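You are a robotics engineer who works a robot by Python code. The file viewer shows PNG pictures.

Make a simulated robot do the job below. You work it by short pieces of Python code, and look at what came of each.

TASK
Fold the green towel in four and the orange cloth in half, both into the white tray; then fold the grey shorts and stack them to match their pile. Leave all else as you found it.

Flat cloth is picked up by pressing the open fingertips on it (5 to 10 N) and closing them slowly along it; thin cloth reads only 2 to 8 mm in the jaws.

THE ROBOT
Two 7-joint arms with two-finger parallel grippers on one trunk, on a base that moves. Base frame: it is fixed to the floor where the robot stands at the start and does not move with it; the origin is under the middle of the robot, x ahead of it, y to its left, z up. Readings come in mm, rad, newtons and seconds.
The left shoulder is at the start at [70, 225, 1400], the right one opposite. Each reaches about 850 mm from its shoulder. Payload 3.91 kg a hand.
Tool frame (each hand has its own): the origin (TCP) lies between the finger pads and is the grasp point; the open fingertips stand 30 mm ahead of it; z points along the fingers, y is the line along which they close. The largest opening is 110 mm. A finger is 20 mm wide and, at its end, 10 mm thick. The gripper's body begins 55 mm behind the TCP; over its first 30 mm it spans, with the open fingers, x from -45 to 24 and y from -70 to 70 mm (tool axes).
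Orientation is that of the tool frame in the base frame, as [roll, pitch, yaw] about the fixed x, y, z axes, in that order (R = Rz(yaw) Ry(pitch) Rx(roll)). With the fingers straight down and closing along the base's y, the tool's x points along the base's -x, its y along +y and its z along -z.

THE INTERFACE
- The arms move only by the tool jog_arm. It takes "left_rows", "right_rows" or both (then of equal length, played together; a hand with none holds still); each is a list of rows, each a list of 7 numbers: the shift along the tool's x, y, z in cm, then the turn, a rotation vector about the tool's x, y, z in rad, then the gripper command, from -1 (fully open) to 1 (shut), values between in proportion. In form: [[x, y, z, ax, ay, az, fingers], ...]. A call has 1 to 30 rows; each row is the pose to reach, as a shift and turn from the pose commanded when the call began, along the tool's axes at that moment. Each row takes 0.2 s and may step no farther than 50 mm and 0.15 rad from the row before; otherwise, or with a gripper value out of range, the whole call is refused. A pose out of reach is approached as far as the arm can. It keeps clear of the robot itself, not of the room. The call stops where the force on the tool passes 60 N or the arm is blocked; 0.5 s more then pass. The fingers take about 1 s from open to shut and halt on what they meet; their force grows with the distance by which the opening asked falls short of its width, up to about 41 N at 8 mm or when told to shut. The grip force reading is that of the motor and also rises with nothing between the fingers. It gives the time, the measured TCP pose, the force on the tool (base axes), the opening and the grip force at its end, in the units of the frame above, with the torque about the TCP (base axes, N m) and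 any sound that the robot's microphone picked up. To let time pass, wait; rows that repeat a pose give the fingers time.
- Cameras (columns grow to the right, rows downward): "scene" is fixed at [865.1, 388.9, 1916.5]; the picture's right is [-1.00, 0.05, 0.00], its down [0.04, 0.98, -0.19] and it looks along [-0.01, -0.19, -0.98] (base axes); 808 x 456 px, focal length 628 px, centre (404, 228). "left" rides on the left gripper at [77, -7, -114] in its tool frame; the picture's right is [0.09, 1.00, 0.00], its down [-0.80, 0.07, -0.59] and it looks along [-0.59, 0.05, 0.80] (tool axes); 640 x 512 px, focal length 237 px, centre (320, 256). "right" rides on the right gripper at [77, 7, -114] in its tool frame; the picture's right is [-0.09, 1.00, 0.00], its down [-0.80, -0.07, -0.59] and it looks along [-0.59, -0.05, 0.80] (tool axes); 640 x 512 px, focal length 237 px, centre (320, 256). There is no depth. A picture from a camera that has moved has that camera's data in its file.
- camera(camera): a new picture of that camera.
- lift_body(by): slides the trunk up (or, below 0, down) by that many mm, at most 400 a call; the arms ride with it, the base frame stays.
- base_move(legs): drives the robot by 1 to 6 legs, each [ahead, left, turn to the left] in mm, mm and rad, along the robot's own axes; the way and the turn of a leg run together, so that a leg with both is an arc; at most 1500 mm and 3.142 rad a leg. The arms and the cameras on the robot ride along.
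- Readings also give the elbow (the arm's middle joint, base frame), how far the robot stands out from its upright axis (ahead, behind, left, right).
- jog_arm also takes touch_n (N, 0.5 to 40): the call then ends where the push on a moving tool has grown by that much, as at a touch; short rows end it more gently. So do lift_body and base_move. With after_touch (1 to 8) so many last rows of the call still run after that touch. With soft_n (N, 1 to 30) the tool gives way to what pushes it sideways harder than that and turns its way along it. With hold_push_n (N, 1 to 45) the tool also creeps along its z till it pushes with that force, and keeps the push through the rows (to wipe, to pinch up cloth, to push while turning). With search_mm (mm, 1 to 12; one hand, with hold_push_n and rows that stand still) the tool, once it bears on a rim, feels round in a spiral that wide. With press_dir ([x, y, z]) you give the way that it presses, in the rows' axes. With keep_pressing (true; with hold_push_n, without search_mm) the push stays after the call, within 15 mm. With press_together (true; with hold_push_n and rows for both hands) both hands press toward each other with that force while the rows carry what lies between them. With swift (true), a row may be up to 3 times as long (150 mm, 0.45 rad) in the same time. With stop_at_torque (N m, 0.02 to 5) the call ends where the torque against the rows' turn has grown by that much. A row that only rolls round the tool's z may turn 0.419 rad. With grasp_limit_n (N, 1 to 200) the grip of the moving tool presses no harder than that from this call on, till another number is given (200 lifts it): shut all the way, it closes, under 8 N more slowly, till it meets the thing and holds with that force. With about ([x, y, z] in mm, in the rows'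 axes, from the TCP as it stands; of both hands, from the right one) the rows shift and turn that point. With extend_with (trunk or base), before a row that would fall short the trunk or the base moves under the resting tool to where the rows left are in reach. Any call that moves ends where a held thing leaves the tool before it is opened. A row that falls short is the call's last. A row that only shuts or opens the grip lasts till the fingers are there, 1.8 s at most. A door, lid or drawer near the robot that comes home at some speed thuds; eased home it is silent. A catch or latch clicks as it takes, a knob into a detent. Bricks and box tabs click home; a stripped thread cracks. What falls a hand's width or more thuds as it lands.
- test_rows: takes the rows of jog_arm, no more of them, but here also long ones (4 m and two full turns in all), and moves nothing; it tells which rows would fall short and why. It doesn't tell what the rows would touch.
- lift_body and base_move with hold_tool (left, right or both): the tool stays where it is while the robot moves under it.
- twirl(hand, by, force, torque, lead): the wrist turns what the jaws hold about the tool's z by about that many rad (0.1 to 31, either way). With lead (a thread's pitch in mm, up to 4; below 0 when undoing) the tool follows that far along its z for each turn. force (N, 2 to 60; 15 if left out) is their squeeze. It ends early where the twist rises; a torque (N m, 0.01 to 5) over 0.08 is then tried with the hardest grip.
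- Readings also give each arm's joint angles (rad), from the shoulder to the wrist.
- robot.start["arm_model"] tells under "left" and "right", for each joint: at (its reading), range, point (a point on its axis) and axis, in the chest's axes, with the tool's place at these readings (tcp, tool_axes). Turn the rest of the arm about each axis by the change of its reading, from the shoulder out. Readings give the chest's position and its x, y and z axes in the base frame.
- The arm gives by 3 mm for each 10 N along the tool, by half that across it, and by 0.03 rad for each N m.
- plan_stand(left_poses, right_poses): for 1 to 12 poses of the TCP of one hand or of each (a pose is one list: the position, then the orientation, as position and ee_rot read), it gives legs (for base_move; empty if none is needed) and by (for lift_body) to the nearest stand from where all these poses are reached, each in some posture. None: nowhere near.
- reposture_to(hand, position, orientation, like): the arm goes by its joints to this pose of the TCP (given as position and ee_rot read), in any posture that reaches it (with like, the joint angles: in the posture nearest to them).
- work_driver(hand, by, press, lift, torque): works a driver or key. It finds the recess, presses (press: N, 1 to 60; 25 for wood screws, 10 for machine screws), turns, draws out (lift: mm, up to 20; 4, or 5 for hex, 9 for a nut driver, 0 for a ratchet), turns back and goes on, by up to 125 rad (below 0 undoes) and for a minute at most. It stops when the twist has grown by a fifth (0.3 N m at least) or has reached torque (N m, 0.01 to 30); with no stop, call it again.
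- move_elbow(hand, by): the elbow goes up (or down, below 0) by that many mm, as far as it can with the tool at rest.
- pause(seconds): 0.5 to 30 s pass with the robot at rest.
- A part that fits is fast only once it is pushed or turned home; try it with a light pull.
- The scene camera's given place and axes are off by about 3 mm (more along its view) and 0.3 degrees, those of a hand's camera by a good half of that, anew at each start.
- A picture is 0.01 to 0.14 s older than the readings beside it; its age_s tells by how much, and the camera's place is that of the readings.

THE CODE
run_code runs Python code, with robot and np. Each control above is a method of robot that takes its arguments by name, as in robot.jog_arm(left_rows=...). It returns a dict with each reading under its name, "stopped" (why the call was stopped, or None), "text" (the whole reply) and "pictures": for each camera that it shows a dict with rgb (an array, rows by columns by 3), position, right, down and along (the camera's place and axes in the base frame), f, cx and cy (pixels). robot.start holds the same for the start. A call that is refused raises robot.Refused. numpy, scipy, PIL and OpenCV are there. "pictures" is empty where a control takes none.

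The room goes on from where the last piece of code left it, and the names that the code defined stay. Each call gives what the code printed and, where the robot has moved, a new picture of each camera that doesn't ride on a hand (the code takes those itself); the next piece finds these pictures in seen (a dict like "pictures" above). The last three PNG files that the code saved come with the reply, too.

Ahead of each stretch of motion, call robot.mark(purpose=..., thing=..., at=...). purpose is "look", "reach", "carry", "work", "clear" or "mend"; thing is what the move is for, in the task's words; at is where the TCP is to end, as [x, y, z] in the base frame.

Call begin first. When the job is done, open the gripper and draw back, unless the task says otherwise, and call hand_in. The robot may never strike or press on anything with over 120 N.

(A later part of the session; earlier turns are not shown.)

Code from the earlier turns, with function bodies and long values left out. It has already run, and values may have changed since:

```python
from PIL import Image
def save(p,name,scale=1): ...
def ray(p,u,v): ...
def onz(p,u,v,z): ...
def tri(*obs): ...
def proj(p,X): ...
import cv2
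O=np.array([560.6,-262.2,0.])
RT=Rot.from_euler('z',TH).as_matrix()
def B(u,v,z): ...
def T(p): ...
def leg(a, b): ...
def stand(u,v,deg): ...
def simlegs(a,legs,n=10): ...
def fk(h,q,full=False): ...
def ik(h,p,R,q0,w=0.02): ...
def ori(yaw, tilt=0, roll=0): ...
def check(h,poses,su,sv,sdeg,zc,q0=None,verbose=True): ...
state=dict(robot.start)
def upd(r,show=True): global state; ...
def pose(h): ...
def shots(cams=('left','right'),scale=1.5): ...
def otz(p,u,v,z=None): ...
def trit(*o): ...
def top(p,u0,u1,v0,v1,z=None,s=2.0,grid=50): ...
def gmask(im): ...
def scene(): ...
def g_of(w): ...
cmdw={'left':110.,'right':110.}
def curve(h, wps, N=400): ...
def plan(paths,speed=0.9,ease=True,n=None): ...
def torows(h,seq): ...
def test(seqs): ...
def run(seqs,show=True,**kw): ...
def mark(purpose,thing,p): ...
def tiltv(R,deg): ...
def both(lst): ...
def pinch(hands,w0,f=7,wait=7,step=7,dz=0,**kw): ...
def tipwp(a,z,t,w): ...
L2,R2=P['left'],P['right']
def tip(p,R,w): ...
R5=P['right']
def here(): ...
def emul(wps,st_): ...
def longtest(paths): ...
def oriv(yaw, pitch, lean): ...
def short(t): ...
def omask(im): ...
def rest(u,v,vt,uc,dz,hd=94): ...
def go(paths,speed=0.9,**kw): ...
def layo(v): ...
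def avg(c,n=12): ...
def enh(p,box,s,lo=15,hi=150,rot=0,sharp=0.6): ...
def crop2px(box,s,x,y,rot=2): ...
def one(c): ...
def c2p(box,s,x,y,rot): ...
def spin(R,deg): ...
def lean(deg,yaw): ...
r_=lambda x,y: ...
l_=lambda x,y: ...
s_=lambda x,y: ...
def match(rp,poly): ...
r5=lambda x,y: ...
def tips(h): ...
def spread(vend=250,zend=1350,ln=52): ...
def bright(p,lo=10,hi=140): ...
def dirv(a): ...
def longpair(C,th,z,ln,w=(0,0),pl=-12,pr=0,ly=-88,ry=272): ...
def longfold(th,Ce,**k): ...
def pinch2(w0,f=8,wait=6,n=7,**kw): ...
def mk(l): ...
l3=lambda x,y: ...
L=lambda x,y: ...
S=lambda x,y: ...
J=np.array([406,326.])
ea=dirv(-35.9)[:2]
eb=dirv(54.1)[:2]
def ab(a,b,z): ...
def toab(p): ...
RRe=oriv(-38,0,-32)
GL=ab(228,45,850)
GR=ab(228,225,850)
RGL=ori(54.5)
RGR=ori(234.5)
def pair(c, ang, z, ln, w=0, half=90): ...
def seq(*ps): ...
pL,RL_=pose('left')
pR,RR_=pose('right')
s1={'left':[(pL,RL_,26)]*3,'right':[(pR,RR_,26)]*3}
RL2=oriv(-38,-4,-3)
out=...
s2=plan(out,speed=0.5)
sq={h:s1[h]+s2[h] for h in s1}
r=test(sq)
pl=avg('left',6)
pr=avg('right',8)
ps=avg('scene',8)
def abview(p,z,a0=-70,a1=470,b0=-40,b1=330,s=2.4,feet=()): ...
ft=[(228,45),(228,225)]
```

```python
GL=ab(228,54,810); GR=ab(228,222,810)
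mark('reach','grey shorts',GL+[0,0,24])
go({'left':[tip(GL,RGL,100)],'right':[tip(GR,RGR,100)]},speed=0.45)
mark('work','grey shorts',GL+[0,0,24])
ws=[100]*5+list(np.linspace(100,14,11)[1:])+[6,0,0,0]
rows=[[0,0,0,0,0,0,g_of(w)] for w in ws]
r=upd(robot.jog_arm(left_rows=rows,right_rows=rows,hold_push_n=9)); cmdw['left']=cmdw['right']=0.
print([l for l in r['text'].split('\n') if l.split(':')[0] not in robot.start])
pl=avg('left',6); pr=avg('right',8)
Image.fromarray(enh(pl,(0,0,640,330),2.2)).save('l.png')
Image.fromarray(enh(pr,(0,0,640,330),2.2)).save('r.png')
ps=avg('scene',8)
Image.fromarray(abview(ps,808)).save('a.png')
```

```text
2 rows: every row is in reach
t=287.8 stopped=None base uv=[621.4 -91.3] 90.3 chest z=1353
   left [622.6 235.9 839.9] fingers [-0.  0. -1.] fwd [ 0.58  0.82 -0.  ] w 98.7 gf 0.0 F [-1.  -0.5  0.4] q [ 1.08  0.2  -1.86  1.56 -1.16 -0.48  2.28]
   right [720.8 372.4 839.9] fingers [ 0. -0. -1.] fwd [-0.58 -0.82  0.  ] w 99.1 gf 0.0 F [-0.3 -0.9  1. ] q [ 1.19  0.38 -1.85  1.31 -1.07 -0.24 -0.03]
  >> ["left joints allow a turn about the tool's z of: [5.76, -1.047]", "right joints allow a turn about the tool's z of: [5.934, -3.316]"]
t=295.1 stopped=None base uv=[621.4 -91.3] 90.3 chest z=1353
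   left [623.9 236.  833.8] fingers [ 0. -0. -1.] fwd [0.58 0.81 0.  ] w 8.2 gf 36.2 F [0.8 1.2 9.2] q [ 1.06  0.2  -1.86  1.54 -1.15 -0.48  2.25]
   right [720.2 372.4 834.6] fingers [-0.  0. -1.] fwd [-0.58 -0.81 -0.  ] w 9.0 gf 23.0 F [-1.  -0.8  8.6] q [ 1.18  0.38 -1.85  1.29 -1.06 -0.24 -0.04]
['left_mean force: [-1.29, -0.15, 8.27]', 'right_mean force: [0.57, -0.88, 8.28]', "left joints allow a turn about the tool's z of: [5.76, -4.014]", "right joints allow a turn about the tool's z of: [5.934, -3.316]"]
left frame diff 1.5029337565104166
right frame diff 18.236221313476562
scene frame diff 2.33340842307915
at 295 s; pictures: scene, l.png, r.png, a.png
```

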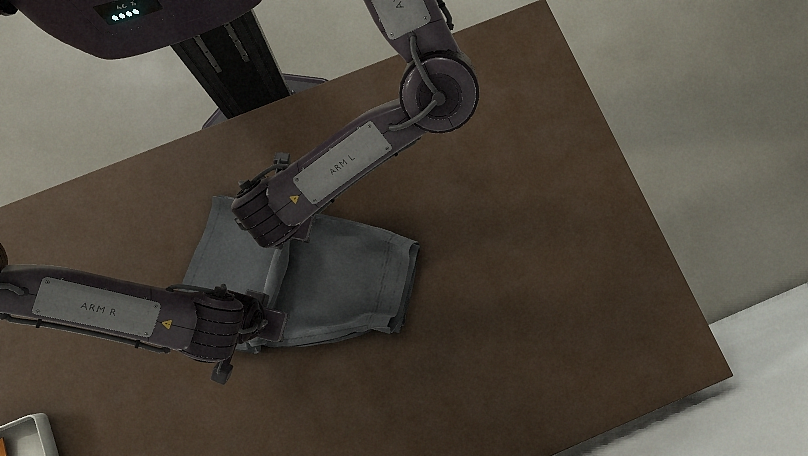

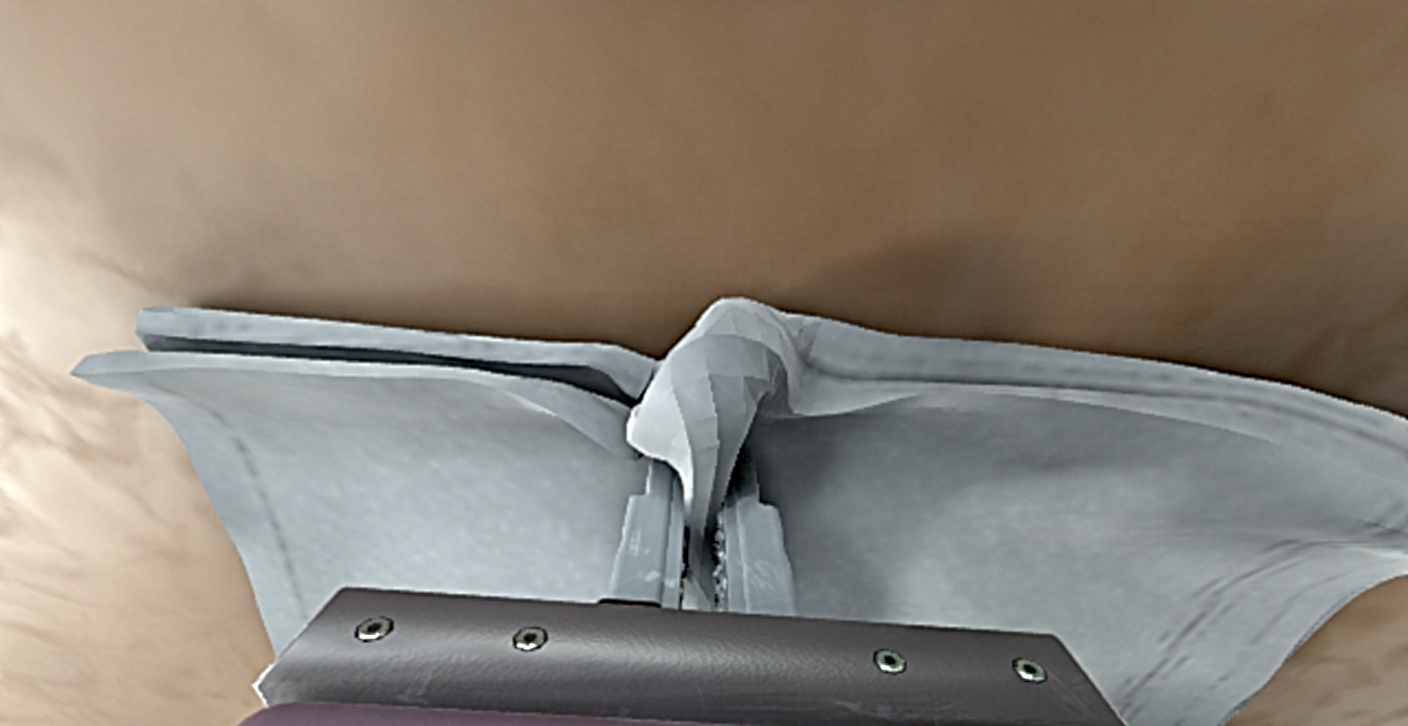

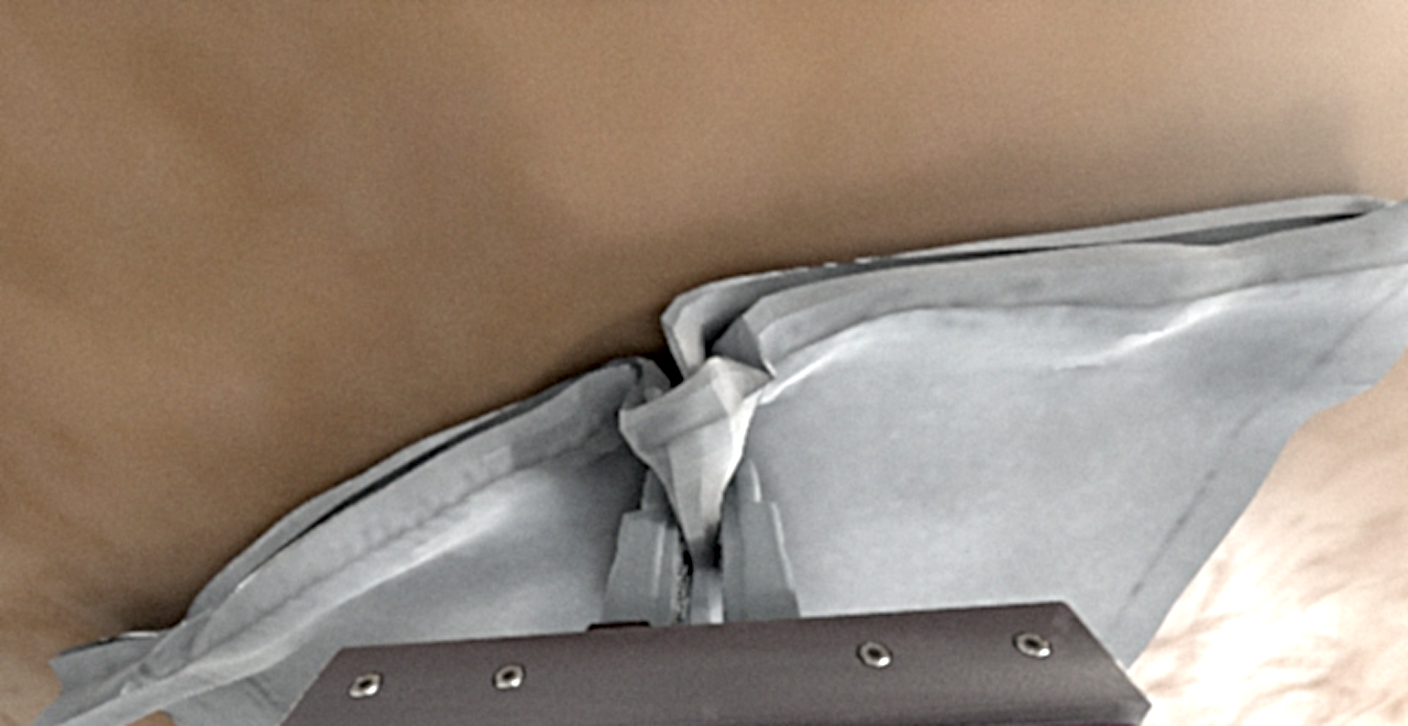

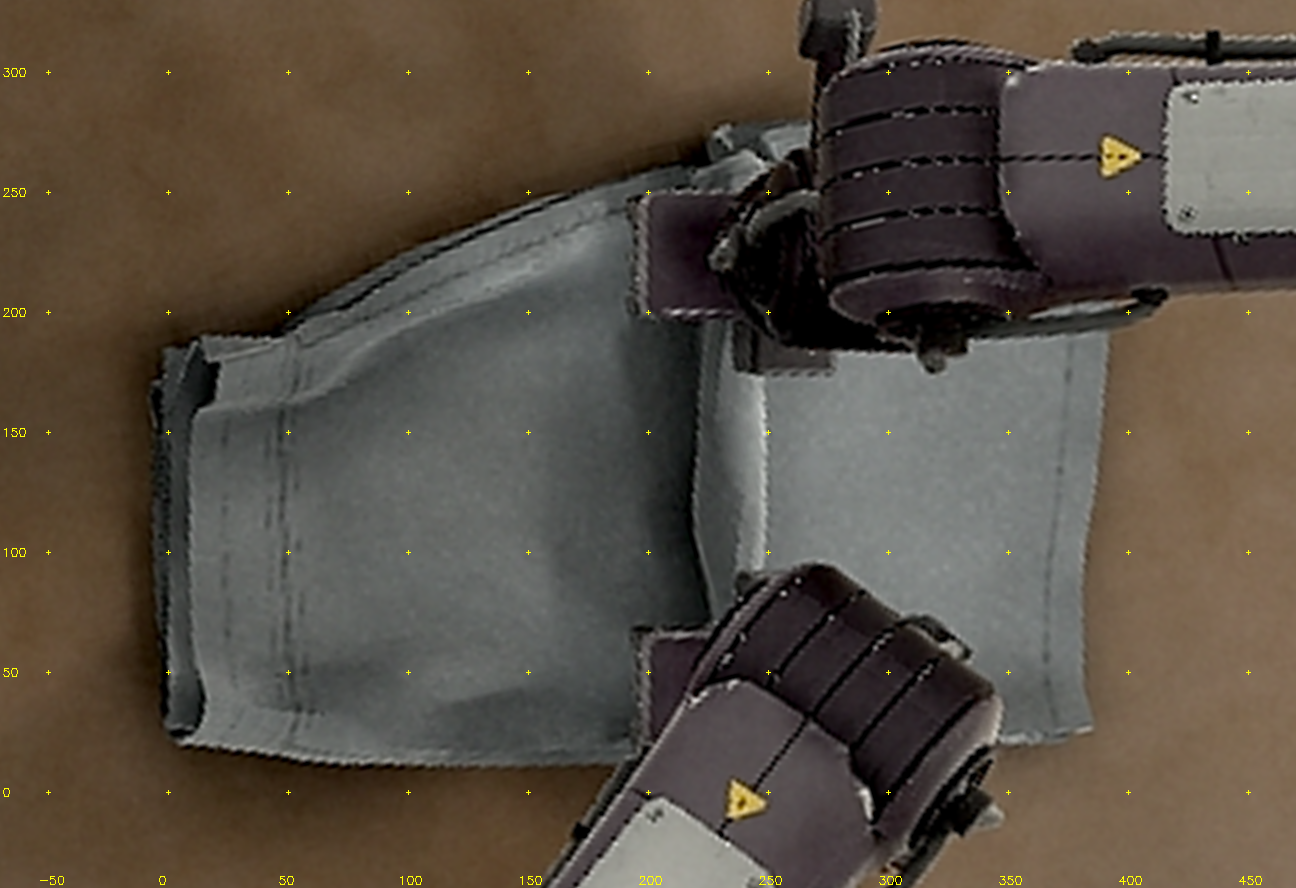

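```python
C0=(tips('left')[:2]+tips('right')[:2])/2; HALF=np.linalg.norm(tips('left')[:2]-tips('right')[:2])/2
d_=tips('right')[:2]-tips('left')[:2]; A0=np.degrees(np.arctan2(d_[1],d_[0])); print(C0,HALF,A0)
def pr2(c,ang,z,ln,w=0): return pair(c,ang,z,ln,w,half=HALF)
p1=pr2(C0,A0,915,0)
mark('work','grey shorts',p1['left'][0])
go(seq(p1),speed=0.5)
pl=avg('left',6); pr=avg('right',8)
Image.fromarray(enh(pl,(0,0,640,330),2.2)).save('l.png')
Image.fromarray(enh(pr,(0,0,640,330),2.2)).save('r.png')
ps=avg('scene',8)
Image.fromarray(abview(ps,808)).save('a.png')
```

```text
[672.1 304.2] 83.46740932763811 54.82755006070522
6 rows: every row is in reach
t=296.8 stopped=None base uv=[621.4 -91.3] 90.3 chest z=1353
   left [623.  236.2 941.6] fingers [-0.01  0.   -1.  ] fwd [ 0.57  0.82 -0.  ] w 7.8 gf 35.4 F [1.8 1.7 0.2] q [ 1.38  0.2  -1.88  1.83 -1.29 -0.28  2.58]
   right [720.7 371.8 941.8] fingers [-0. -0. -1.] fwd [-0.58 -0.82  0.  ] w 8.6 gf 22.3 F [-1.4 -2.5 -0.8] q [ 1.35  0.49 -1.74  1.56 -1.29 -0.2   0.12]
  >> ["left joints allow a turn about the tool's z of: [5.236, -0.524]", "right joints allow a turn about the tool's z of: [2.967, -3.491]"]
left frame diff 9.771148681640625
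right frame diff 7.214403279622396
scene frame diff 2.332297456719356
at 297 s; pictures: scene, l.png, r.png, a.png
```

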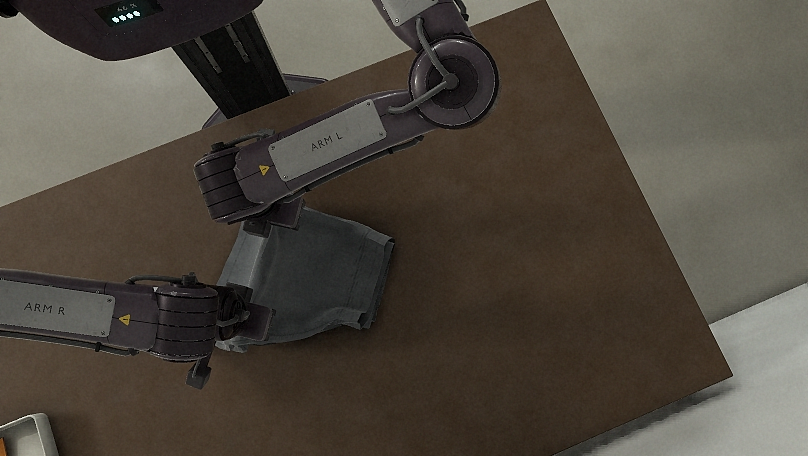

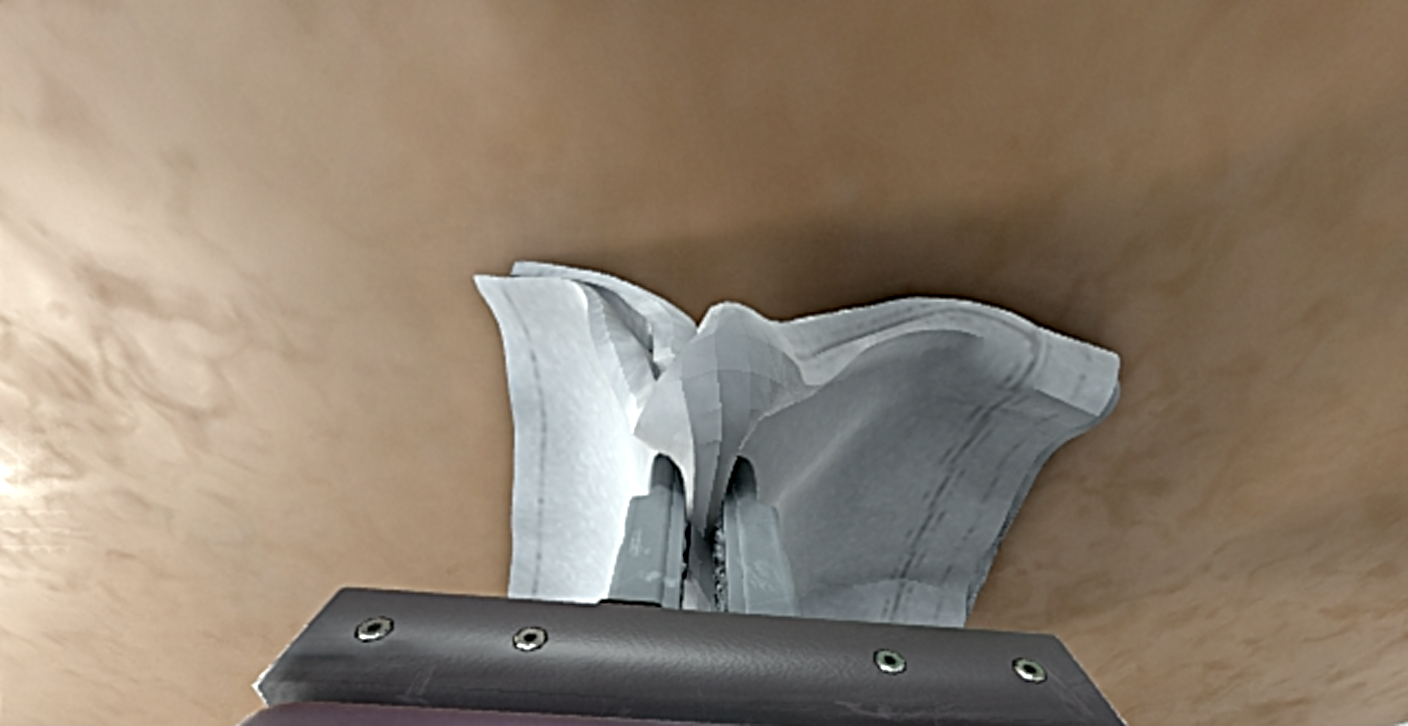

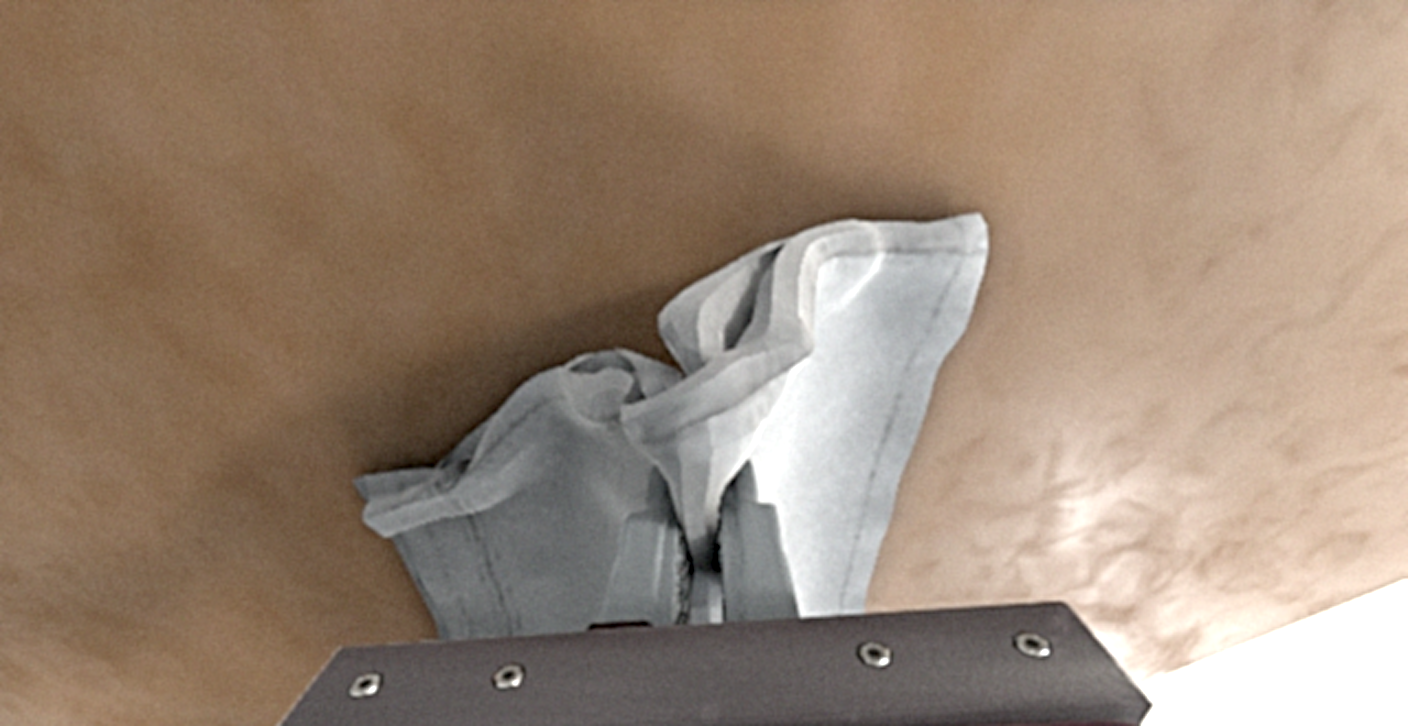

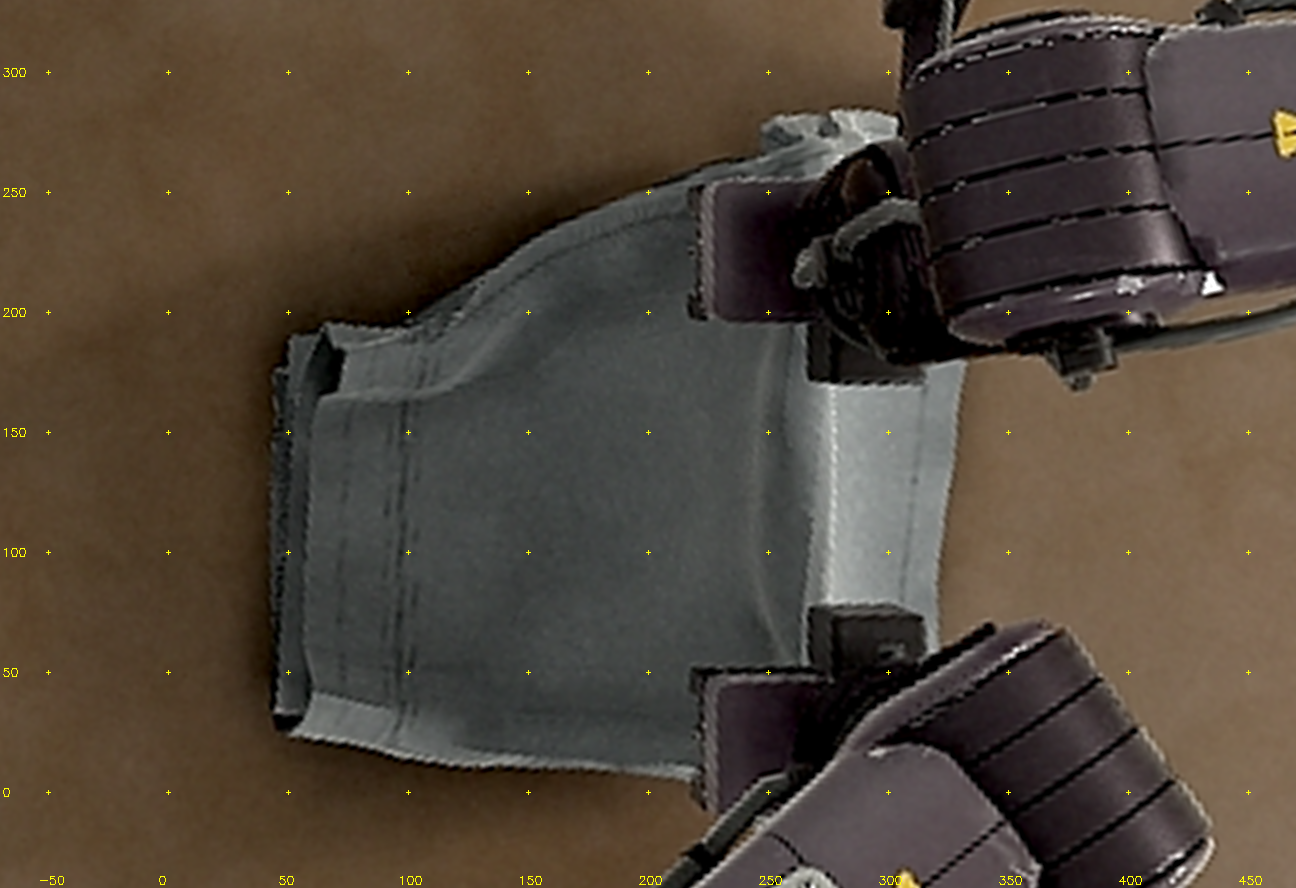

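```python
u,v,dg,cz=here()
ps_=[pr2(C0+[-2,2],A0-2,1000,6),pr2(C0+[-12,15],A0-12,1065,16),pr2((640,345),22,1090,25),pr2((u,v+455),dg-90,1092,30)]
mark('work','grey shorts',ps_[-1]['left'][0])
go(seq(*ps_),speed=0.6)
pl=avg('left',4); pr=avg('right',4)
Image.fromarray(enh(pl,(0,0,640,330),2.2)).save('l.png')
Image.fromarray(enh(pr,(0,0,640,330),2.2)).save('r.png')
ps=avg('scene',6)
Image.fromarray(enh(ps,(150,120,480,420),3.5,lo=15,hi=120,rot=2)).save('a.png')
```

```text
16 rows: every row is in reach
t=301.2 stopped=None base uv=[621.4 -91.3] 90.3 chest z=1354
   left [ 537.9  348.5 1117.7] fingers [-0.    0.5  -0.87] fwd [1.   0.01 0.  ] w 7.8 gf 34.6 F [-1.1  0.5  0.1] q [ 2.23  0.33 -2.21  2.24 -1.01 -0.24  1.79]
   right [ 703.6  348.9 1117.1] fingers [-0.    0.5  -0.86] fwd [-1.   -0.01 -0.  ] w 8.6 gf 20.8 F [-1.  -1.6 -0.3] q [ 1.95  0.5  -1.94  2.22 -1.29 -0.37  1.69]
  >> ["left joints allow a turn about the tool's z of: [4.887, -1.222]", "right joints allow a turn about the tool's z of: [1.396, -4.887]"]
left frame diff 4.6401123046875
right frame diff 4.724881998697916
scene frame diff 2.4140928073070467
at 304 s; pictures: scene, l.png, r.png, a.png
```

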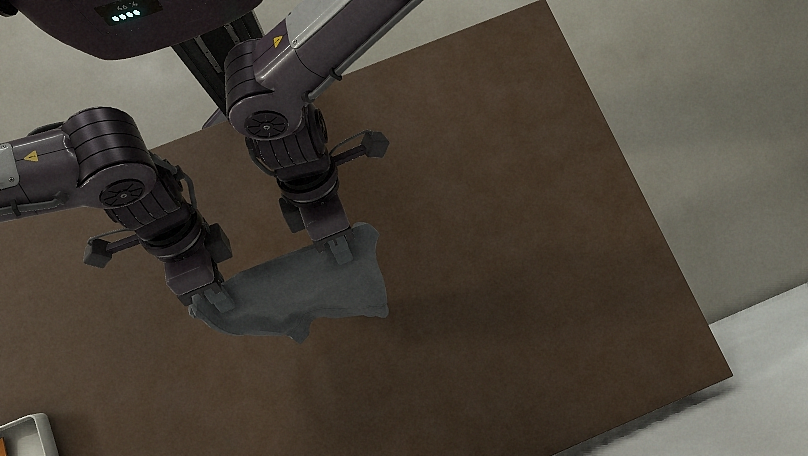

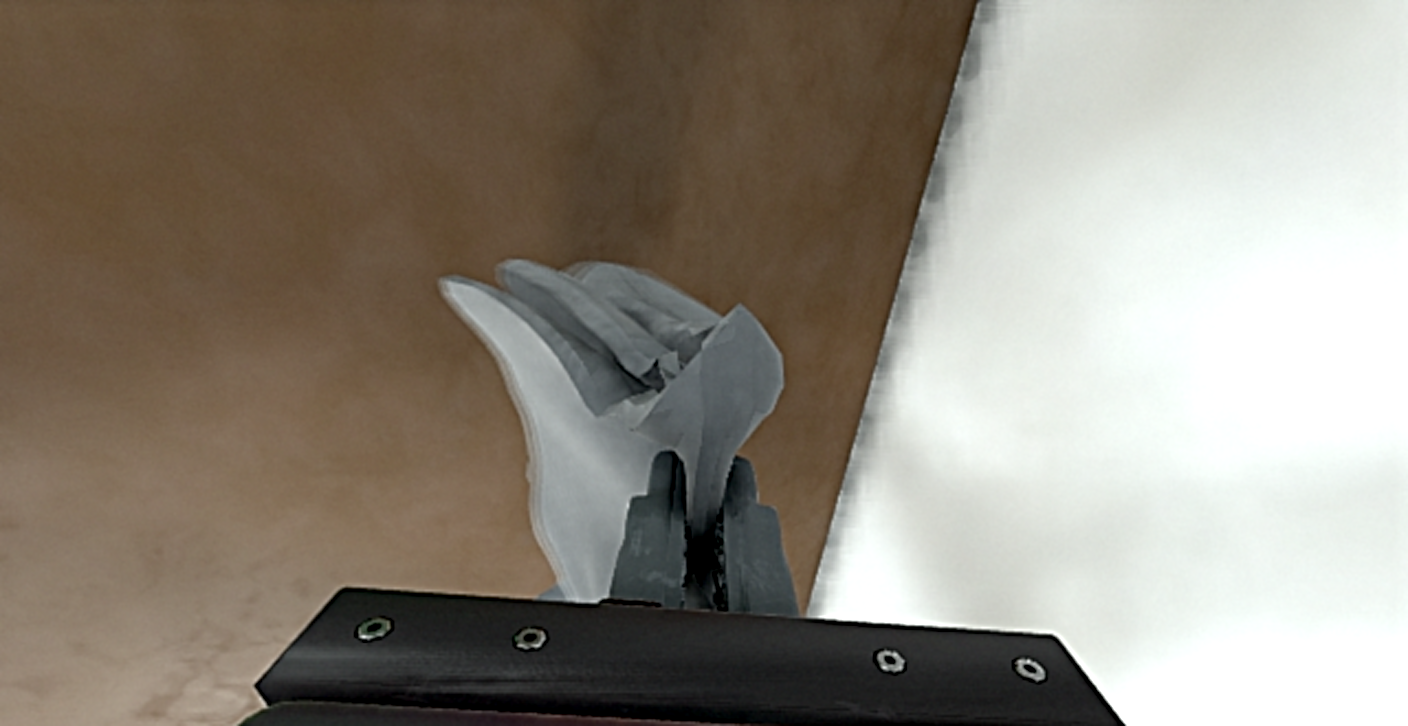

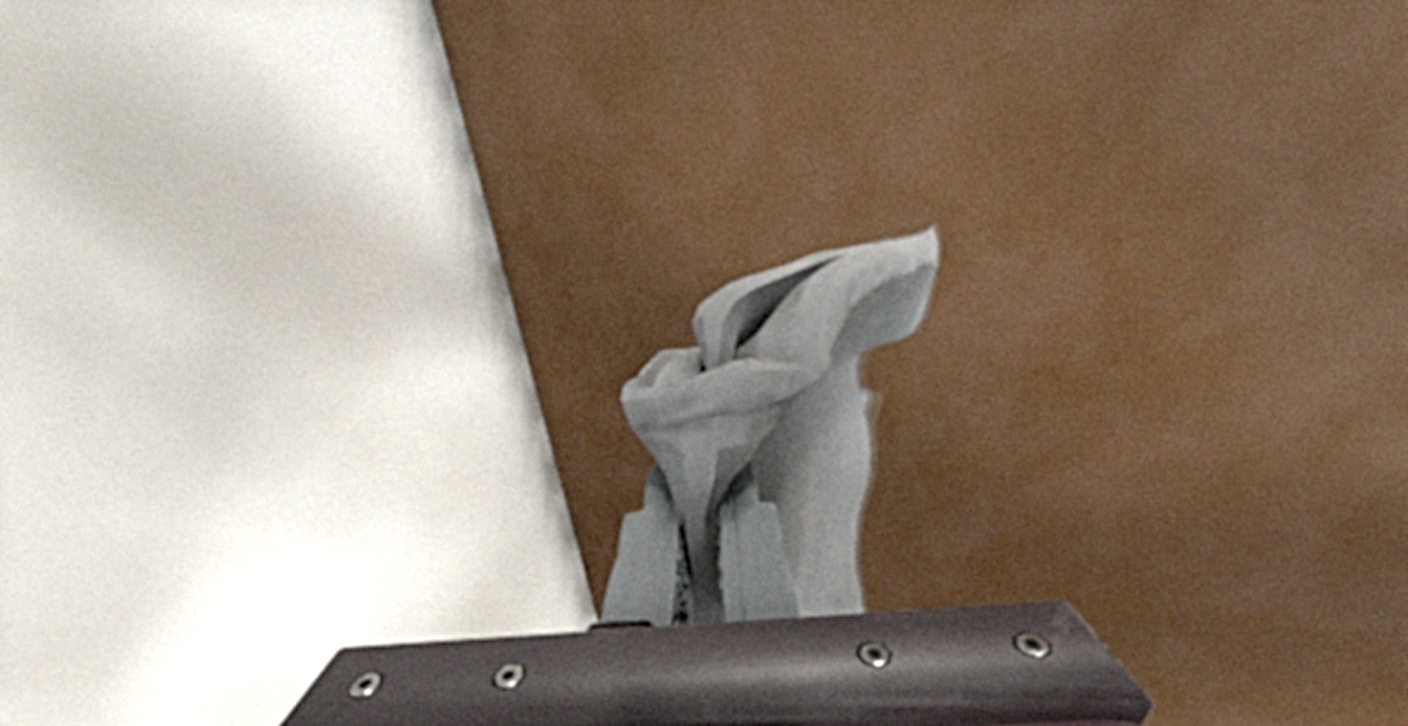

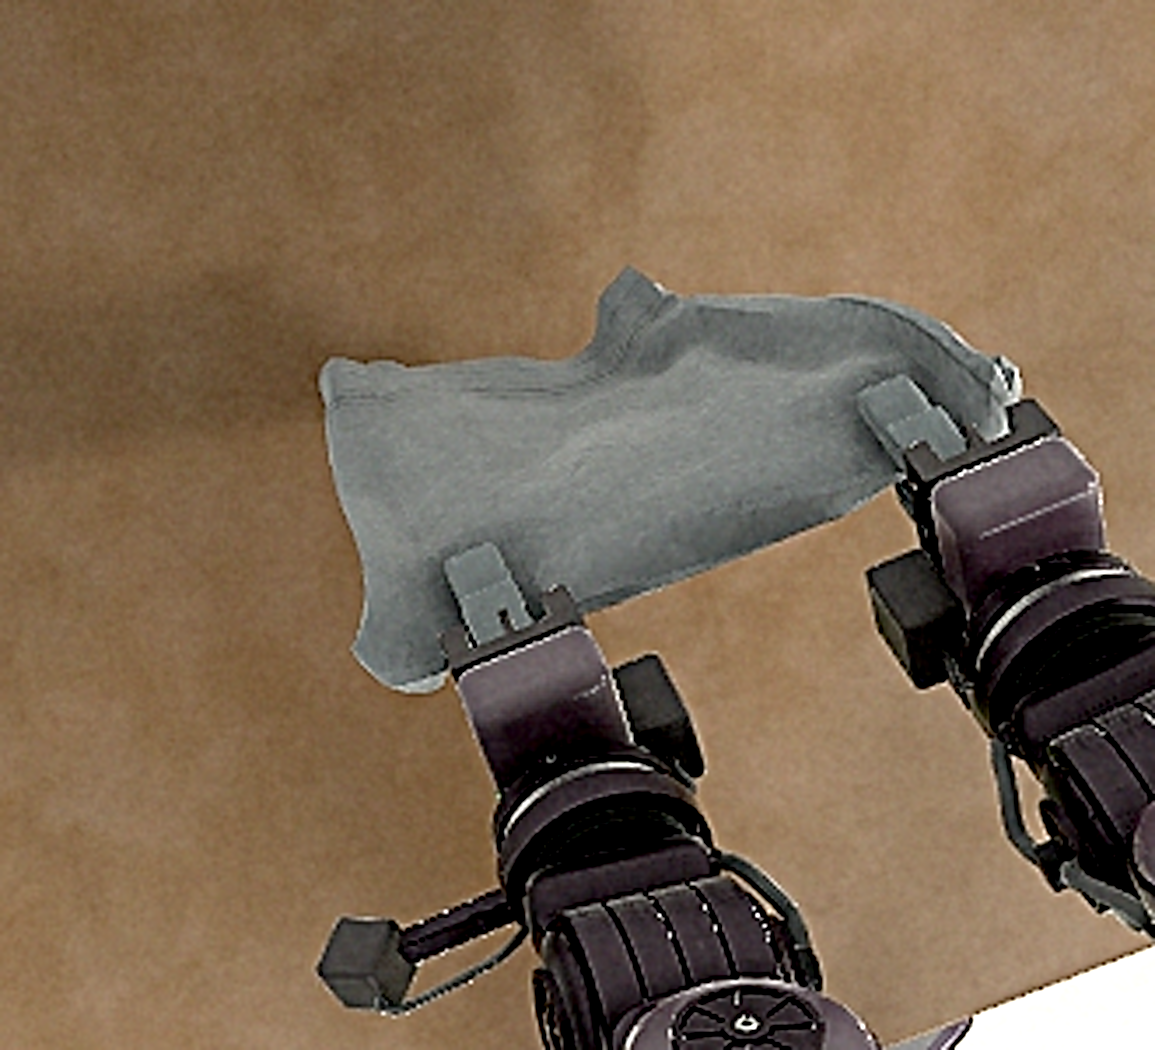

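```python
S=lambda x,y:(ps,480-x/3.5,420-y/3.5)
print('band left',otz(*S(330,365),862),'band mid',otz(*S(560,362),862),'band right',otz(*S(630,268),862),'left edge top',otz(*S(358,650),1120),'right edge',otz(*S(1015,375),1100))
print(tips('left'),tips('right'),T(state['left_elbow']),T(state['right_elbow']),[k for k in state if 'stand' in k or 'out' in k])
u,v,dg,cz=here()
mark('carry','grey shorts',(1343,170,1118))
r=upd(robot.base_move(legs=[leg(state['robot x, y, heading'],stand(1426,-265,90))]))
print([l for l in r['text'].split('\n') if l.split(':')[0] not in robot.start])
import time; time.sleep(1.0)
pl=avg('left',4); pr=avg('right',4)
Image.fromarray(enh(pl,(0,0,640,330),2.2)).save('l.png')
Image.fromarray(enh(pr,(0,0,640,330),2.2)).save('r.png')
a=np.hstack([top(bright(q,10,170),1200,1680,-60,440,z=823,s=1.5) for q in (pl,pr)]); Image.fromarray(a).save('a.png')
```

```text
band left [523.2 443.2 862. ] band mid [625. 403. 862.] band right [671.2 431.6 862. ] left edge top [ 492.1  358.2 1120. ] right edge [ 754.   358.2 1100. ]
[ 537.9  363.4 1091.7] [ 703.6  364.  1091.2] [ 310.3  209.9 1522. ] [ 971.   233.6 1449. ] ['stands out', "left joints allow a turn about the tool's z of", "right joints allow a turn about the tool's z of", 'right hand out of reach, approached as far as the arm can']
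t=308.5 stopped=None base uv=[1426.3 -268.5] 90.1 chest z=1354
   left [1346.2  174.8 1117.7] fingers [ 0.    0.5  -0.87] fwd [1. 0. 0.] w 7.8 gf 34.4 F [-0.7 -0.3 -0.8] q [ 2.23  0.33 -2.21  2.24 -1.01 -0.24  1.79]
   right [1512.3  174.9 1117.2] fingers [-0.    0.5  -0.86] fwd [-1.   -0.01 -0.  ] w 8.6 gf 20.8 F [-1.8 -1.6  0.2] q [ 1.95  0.5  -1.94  2.22 -1.29 -0.37  1.68]
[]
left frame diff 10.5849365234375
right frame diff 3.776656087239583
at 309 s; pictures: scene, l.png, r.png, a.png
```

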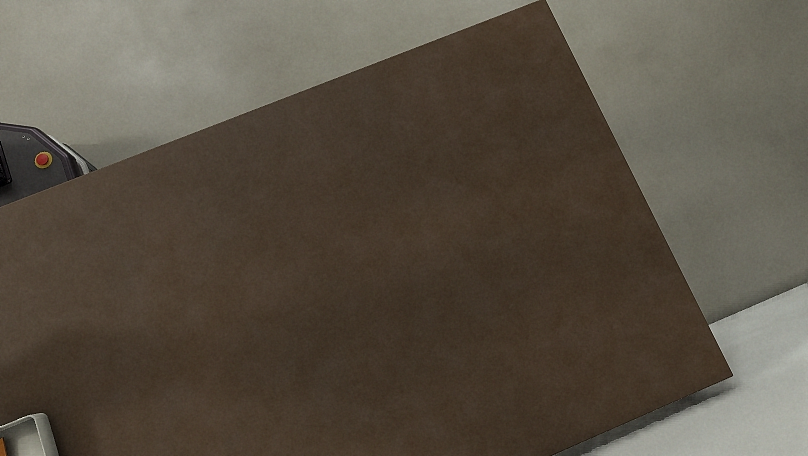

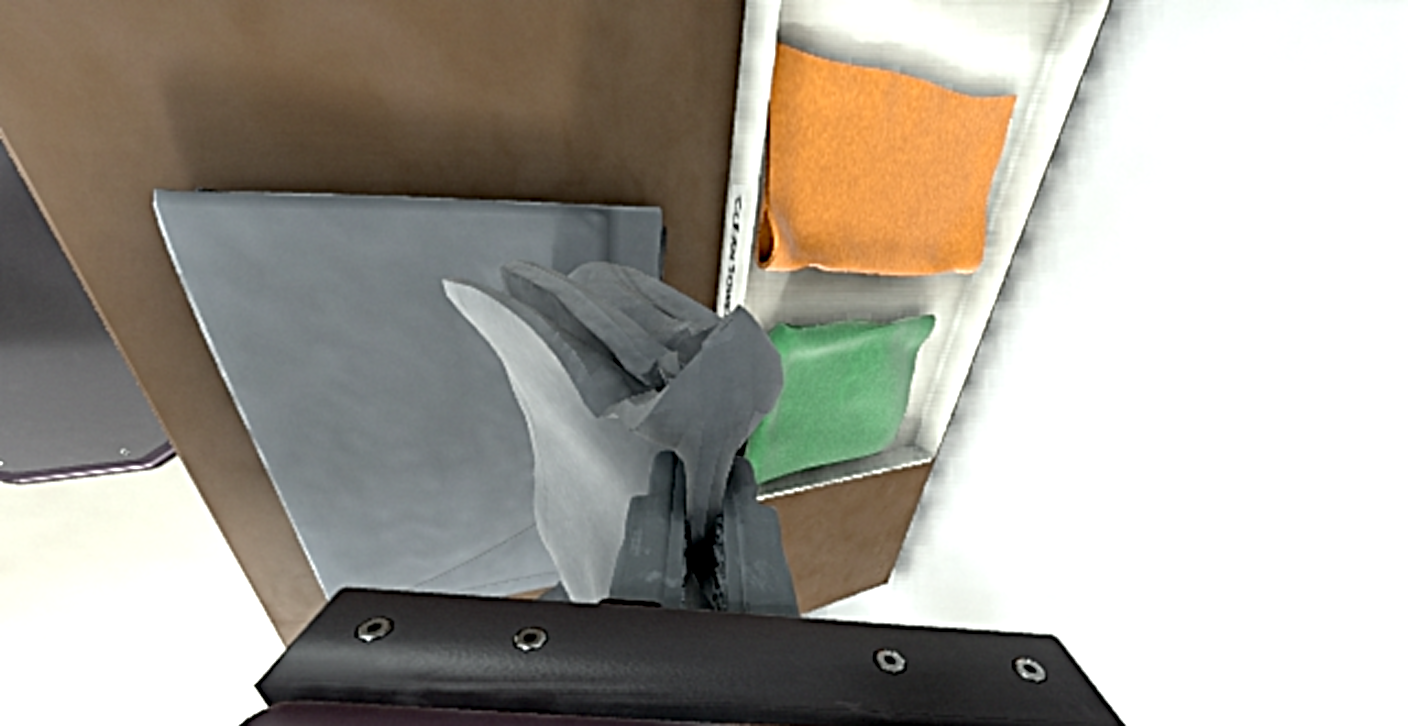

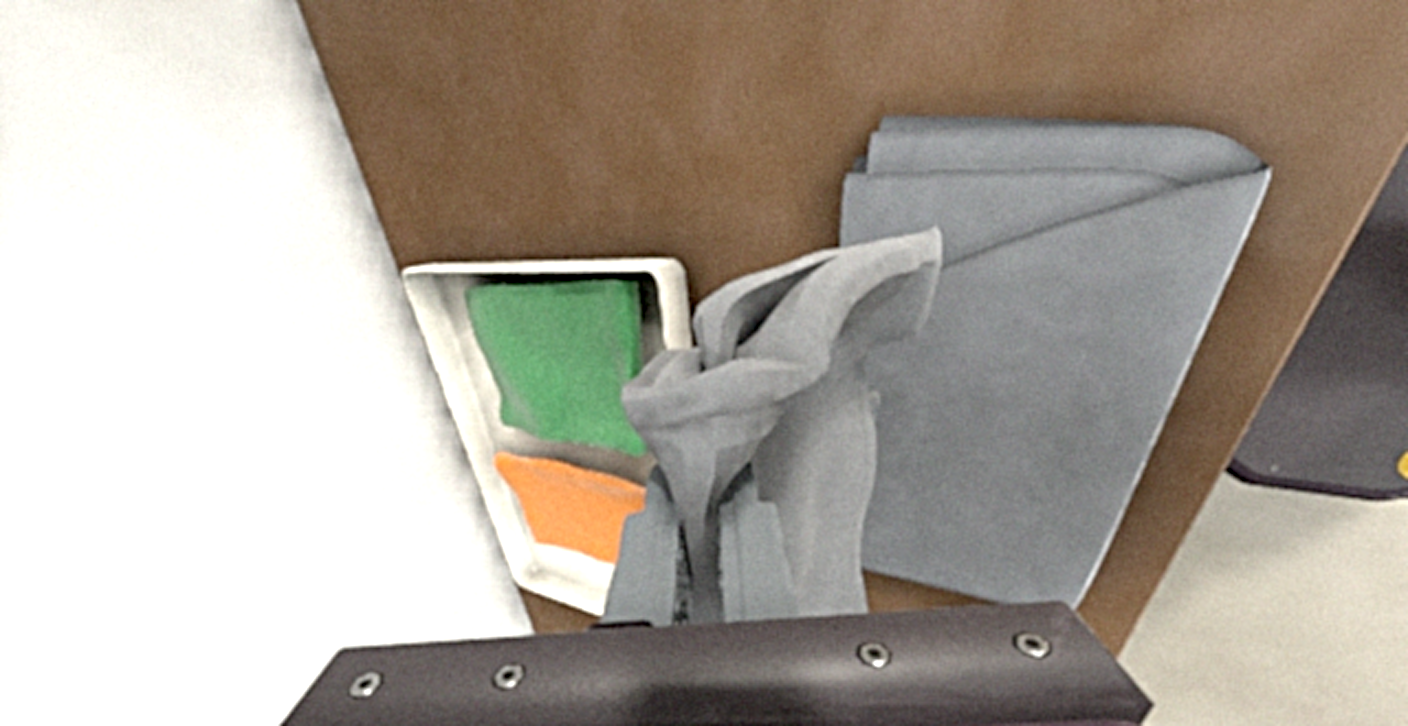

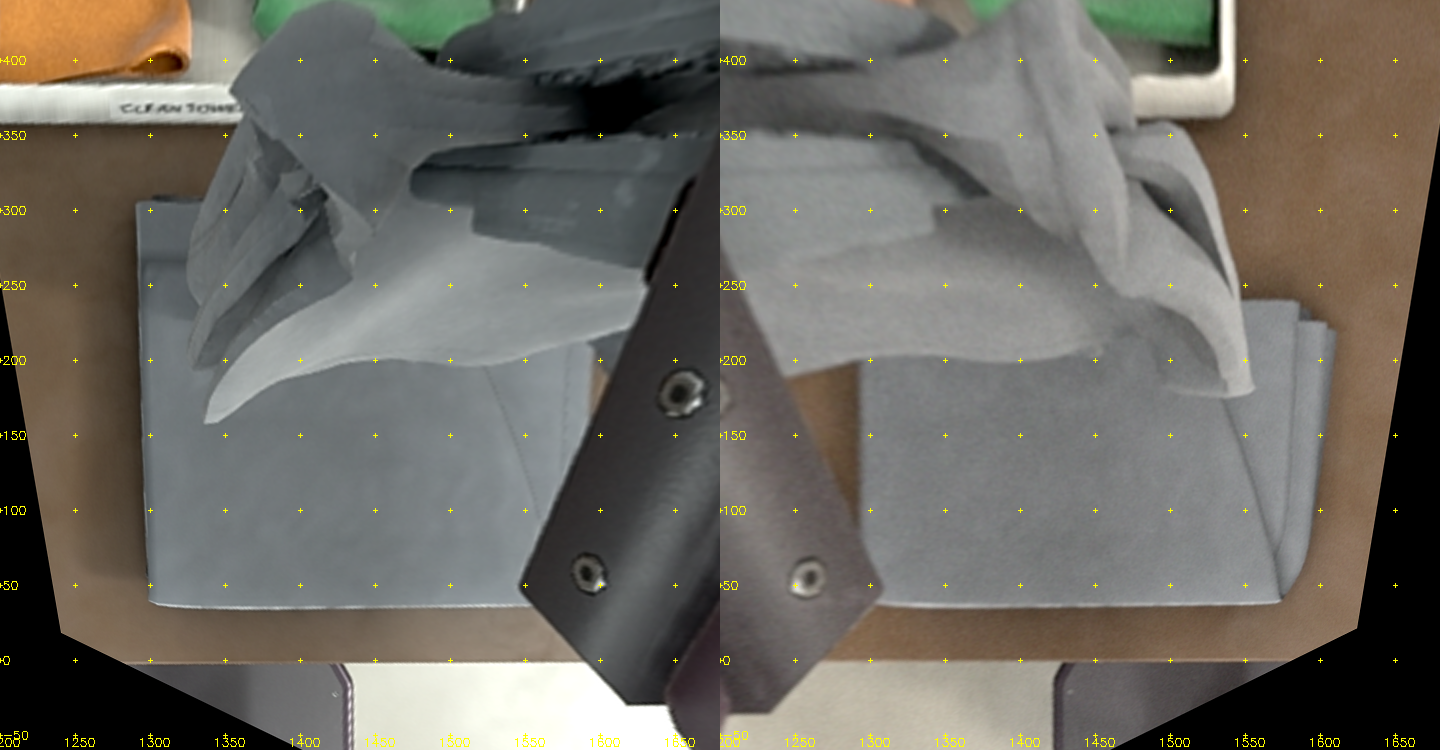

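```python
UC=1426
ps_=[pr2((UC,245),0,1090,34),pr2((UC,284),0,1068,38)]
mark('carry','grey shorts',(UC-HALF,60,865))
lay=[pr2((UC,282),0,1035,39),pr2((UC,266),0,990,41),pr2((UC,205),0,955,45),pr2((UC,135),0,893,51),pr2((UC,84),0,848,56)]
print(short(longtest(seq(*(ps_+lay+[pr2((UC,20),0,885,56,26)])))))
go(seq(*ps_),speed=0.4)
time.sleep(0.8)
pl=avg('left',4); pr=avg('right',4)
Image.fromarray(enh(pl,(0,0,640,330),2.2)).save('l.png')
Image.fromarray(enh(pr,(0,0,640,330),2.2)).save('r.png')
a=np.hstack([top(bright(q,10,170),1200,1680,-60,440,z=823,s=1.5) for q in (pl,pr)]); Image.fromarray(a).save('a.png')
print(T(pl['position']),T(pr['position']))
```

```text
OK
7 rows: every row is in reach
t=311.2 stopped=None base uv=[1426.5 -268.5] 90.1 chest z=1354
   left [1343.7  265.1 1091.8] fingers [ 0.    0.61 -0.79] fwd [1. 0. 0.] w 7.4 gf 34.5 F [-2.1 -2.  -0.3] q [ 2.03  0.37 -2.22  1.98 -0.95 -0.45  1.53]
   right [1510.9  265.5 1091.2] fingers [-0.    0.62 -0.79] fwd [-1. -0.  0.] w 8.6 gf 20.4 F [-1.5 -2.1 -0.3] q [ 1.89  0.46 -2.07  1.97 -1.06 -0.53  1.45]
  >> ["left joints allow a turn about the tool's z of: [4.712, -1.745]", "right joints allow a turn about the tool's z of: [1.745, -4.712]"]
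left frame diff 11.526552327473958
right frame diff 3.893199666341146
[1267.   190.5 1179.1] [1588.9  190.2 1176.7]
at 312 s; pictures: scene, l.png, r.png, a.png
```

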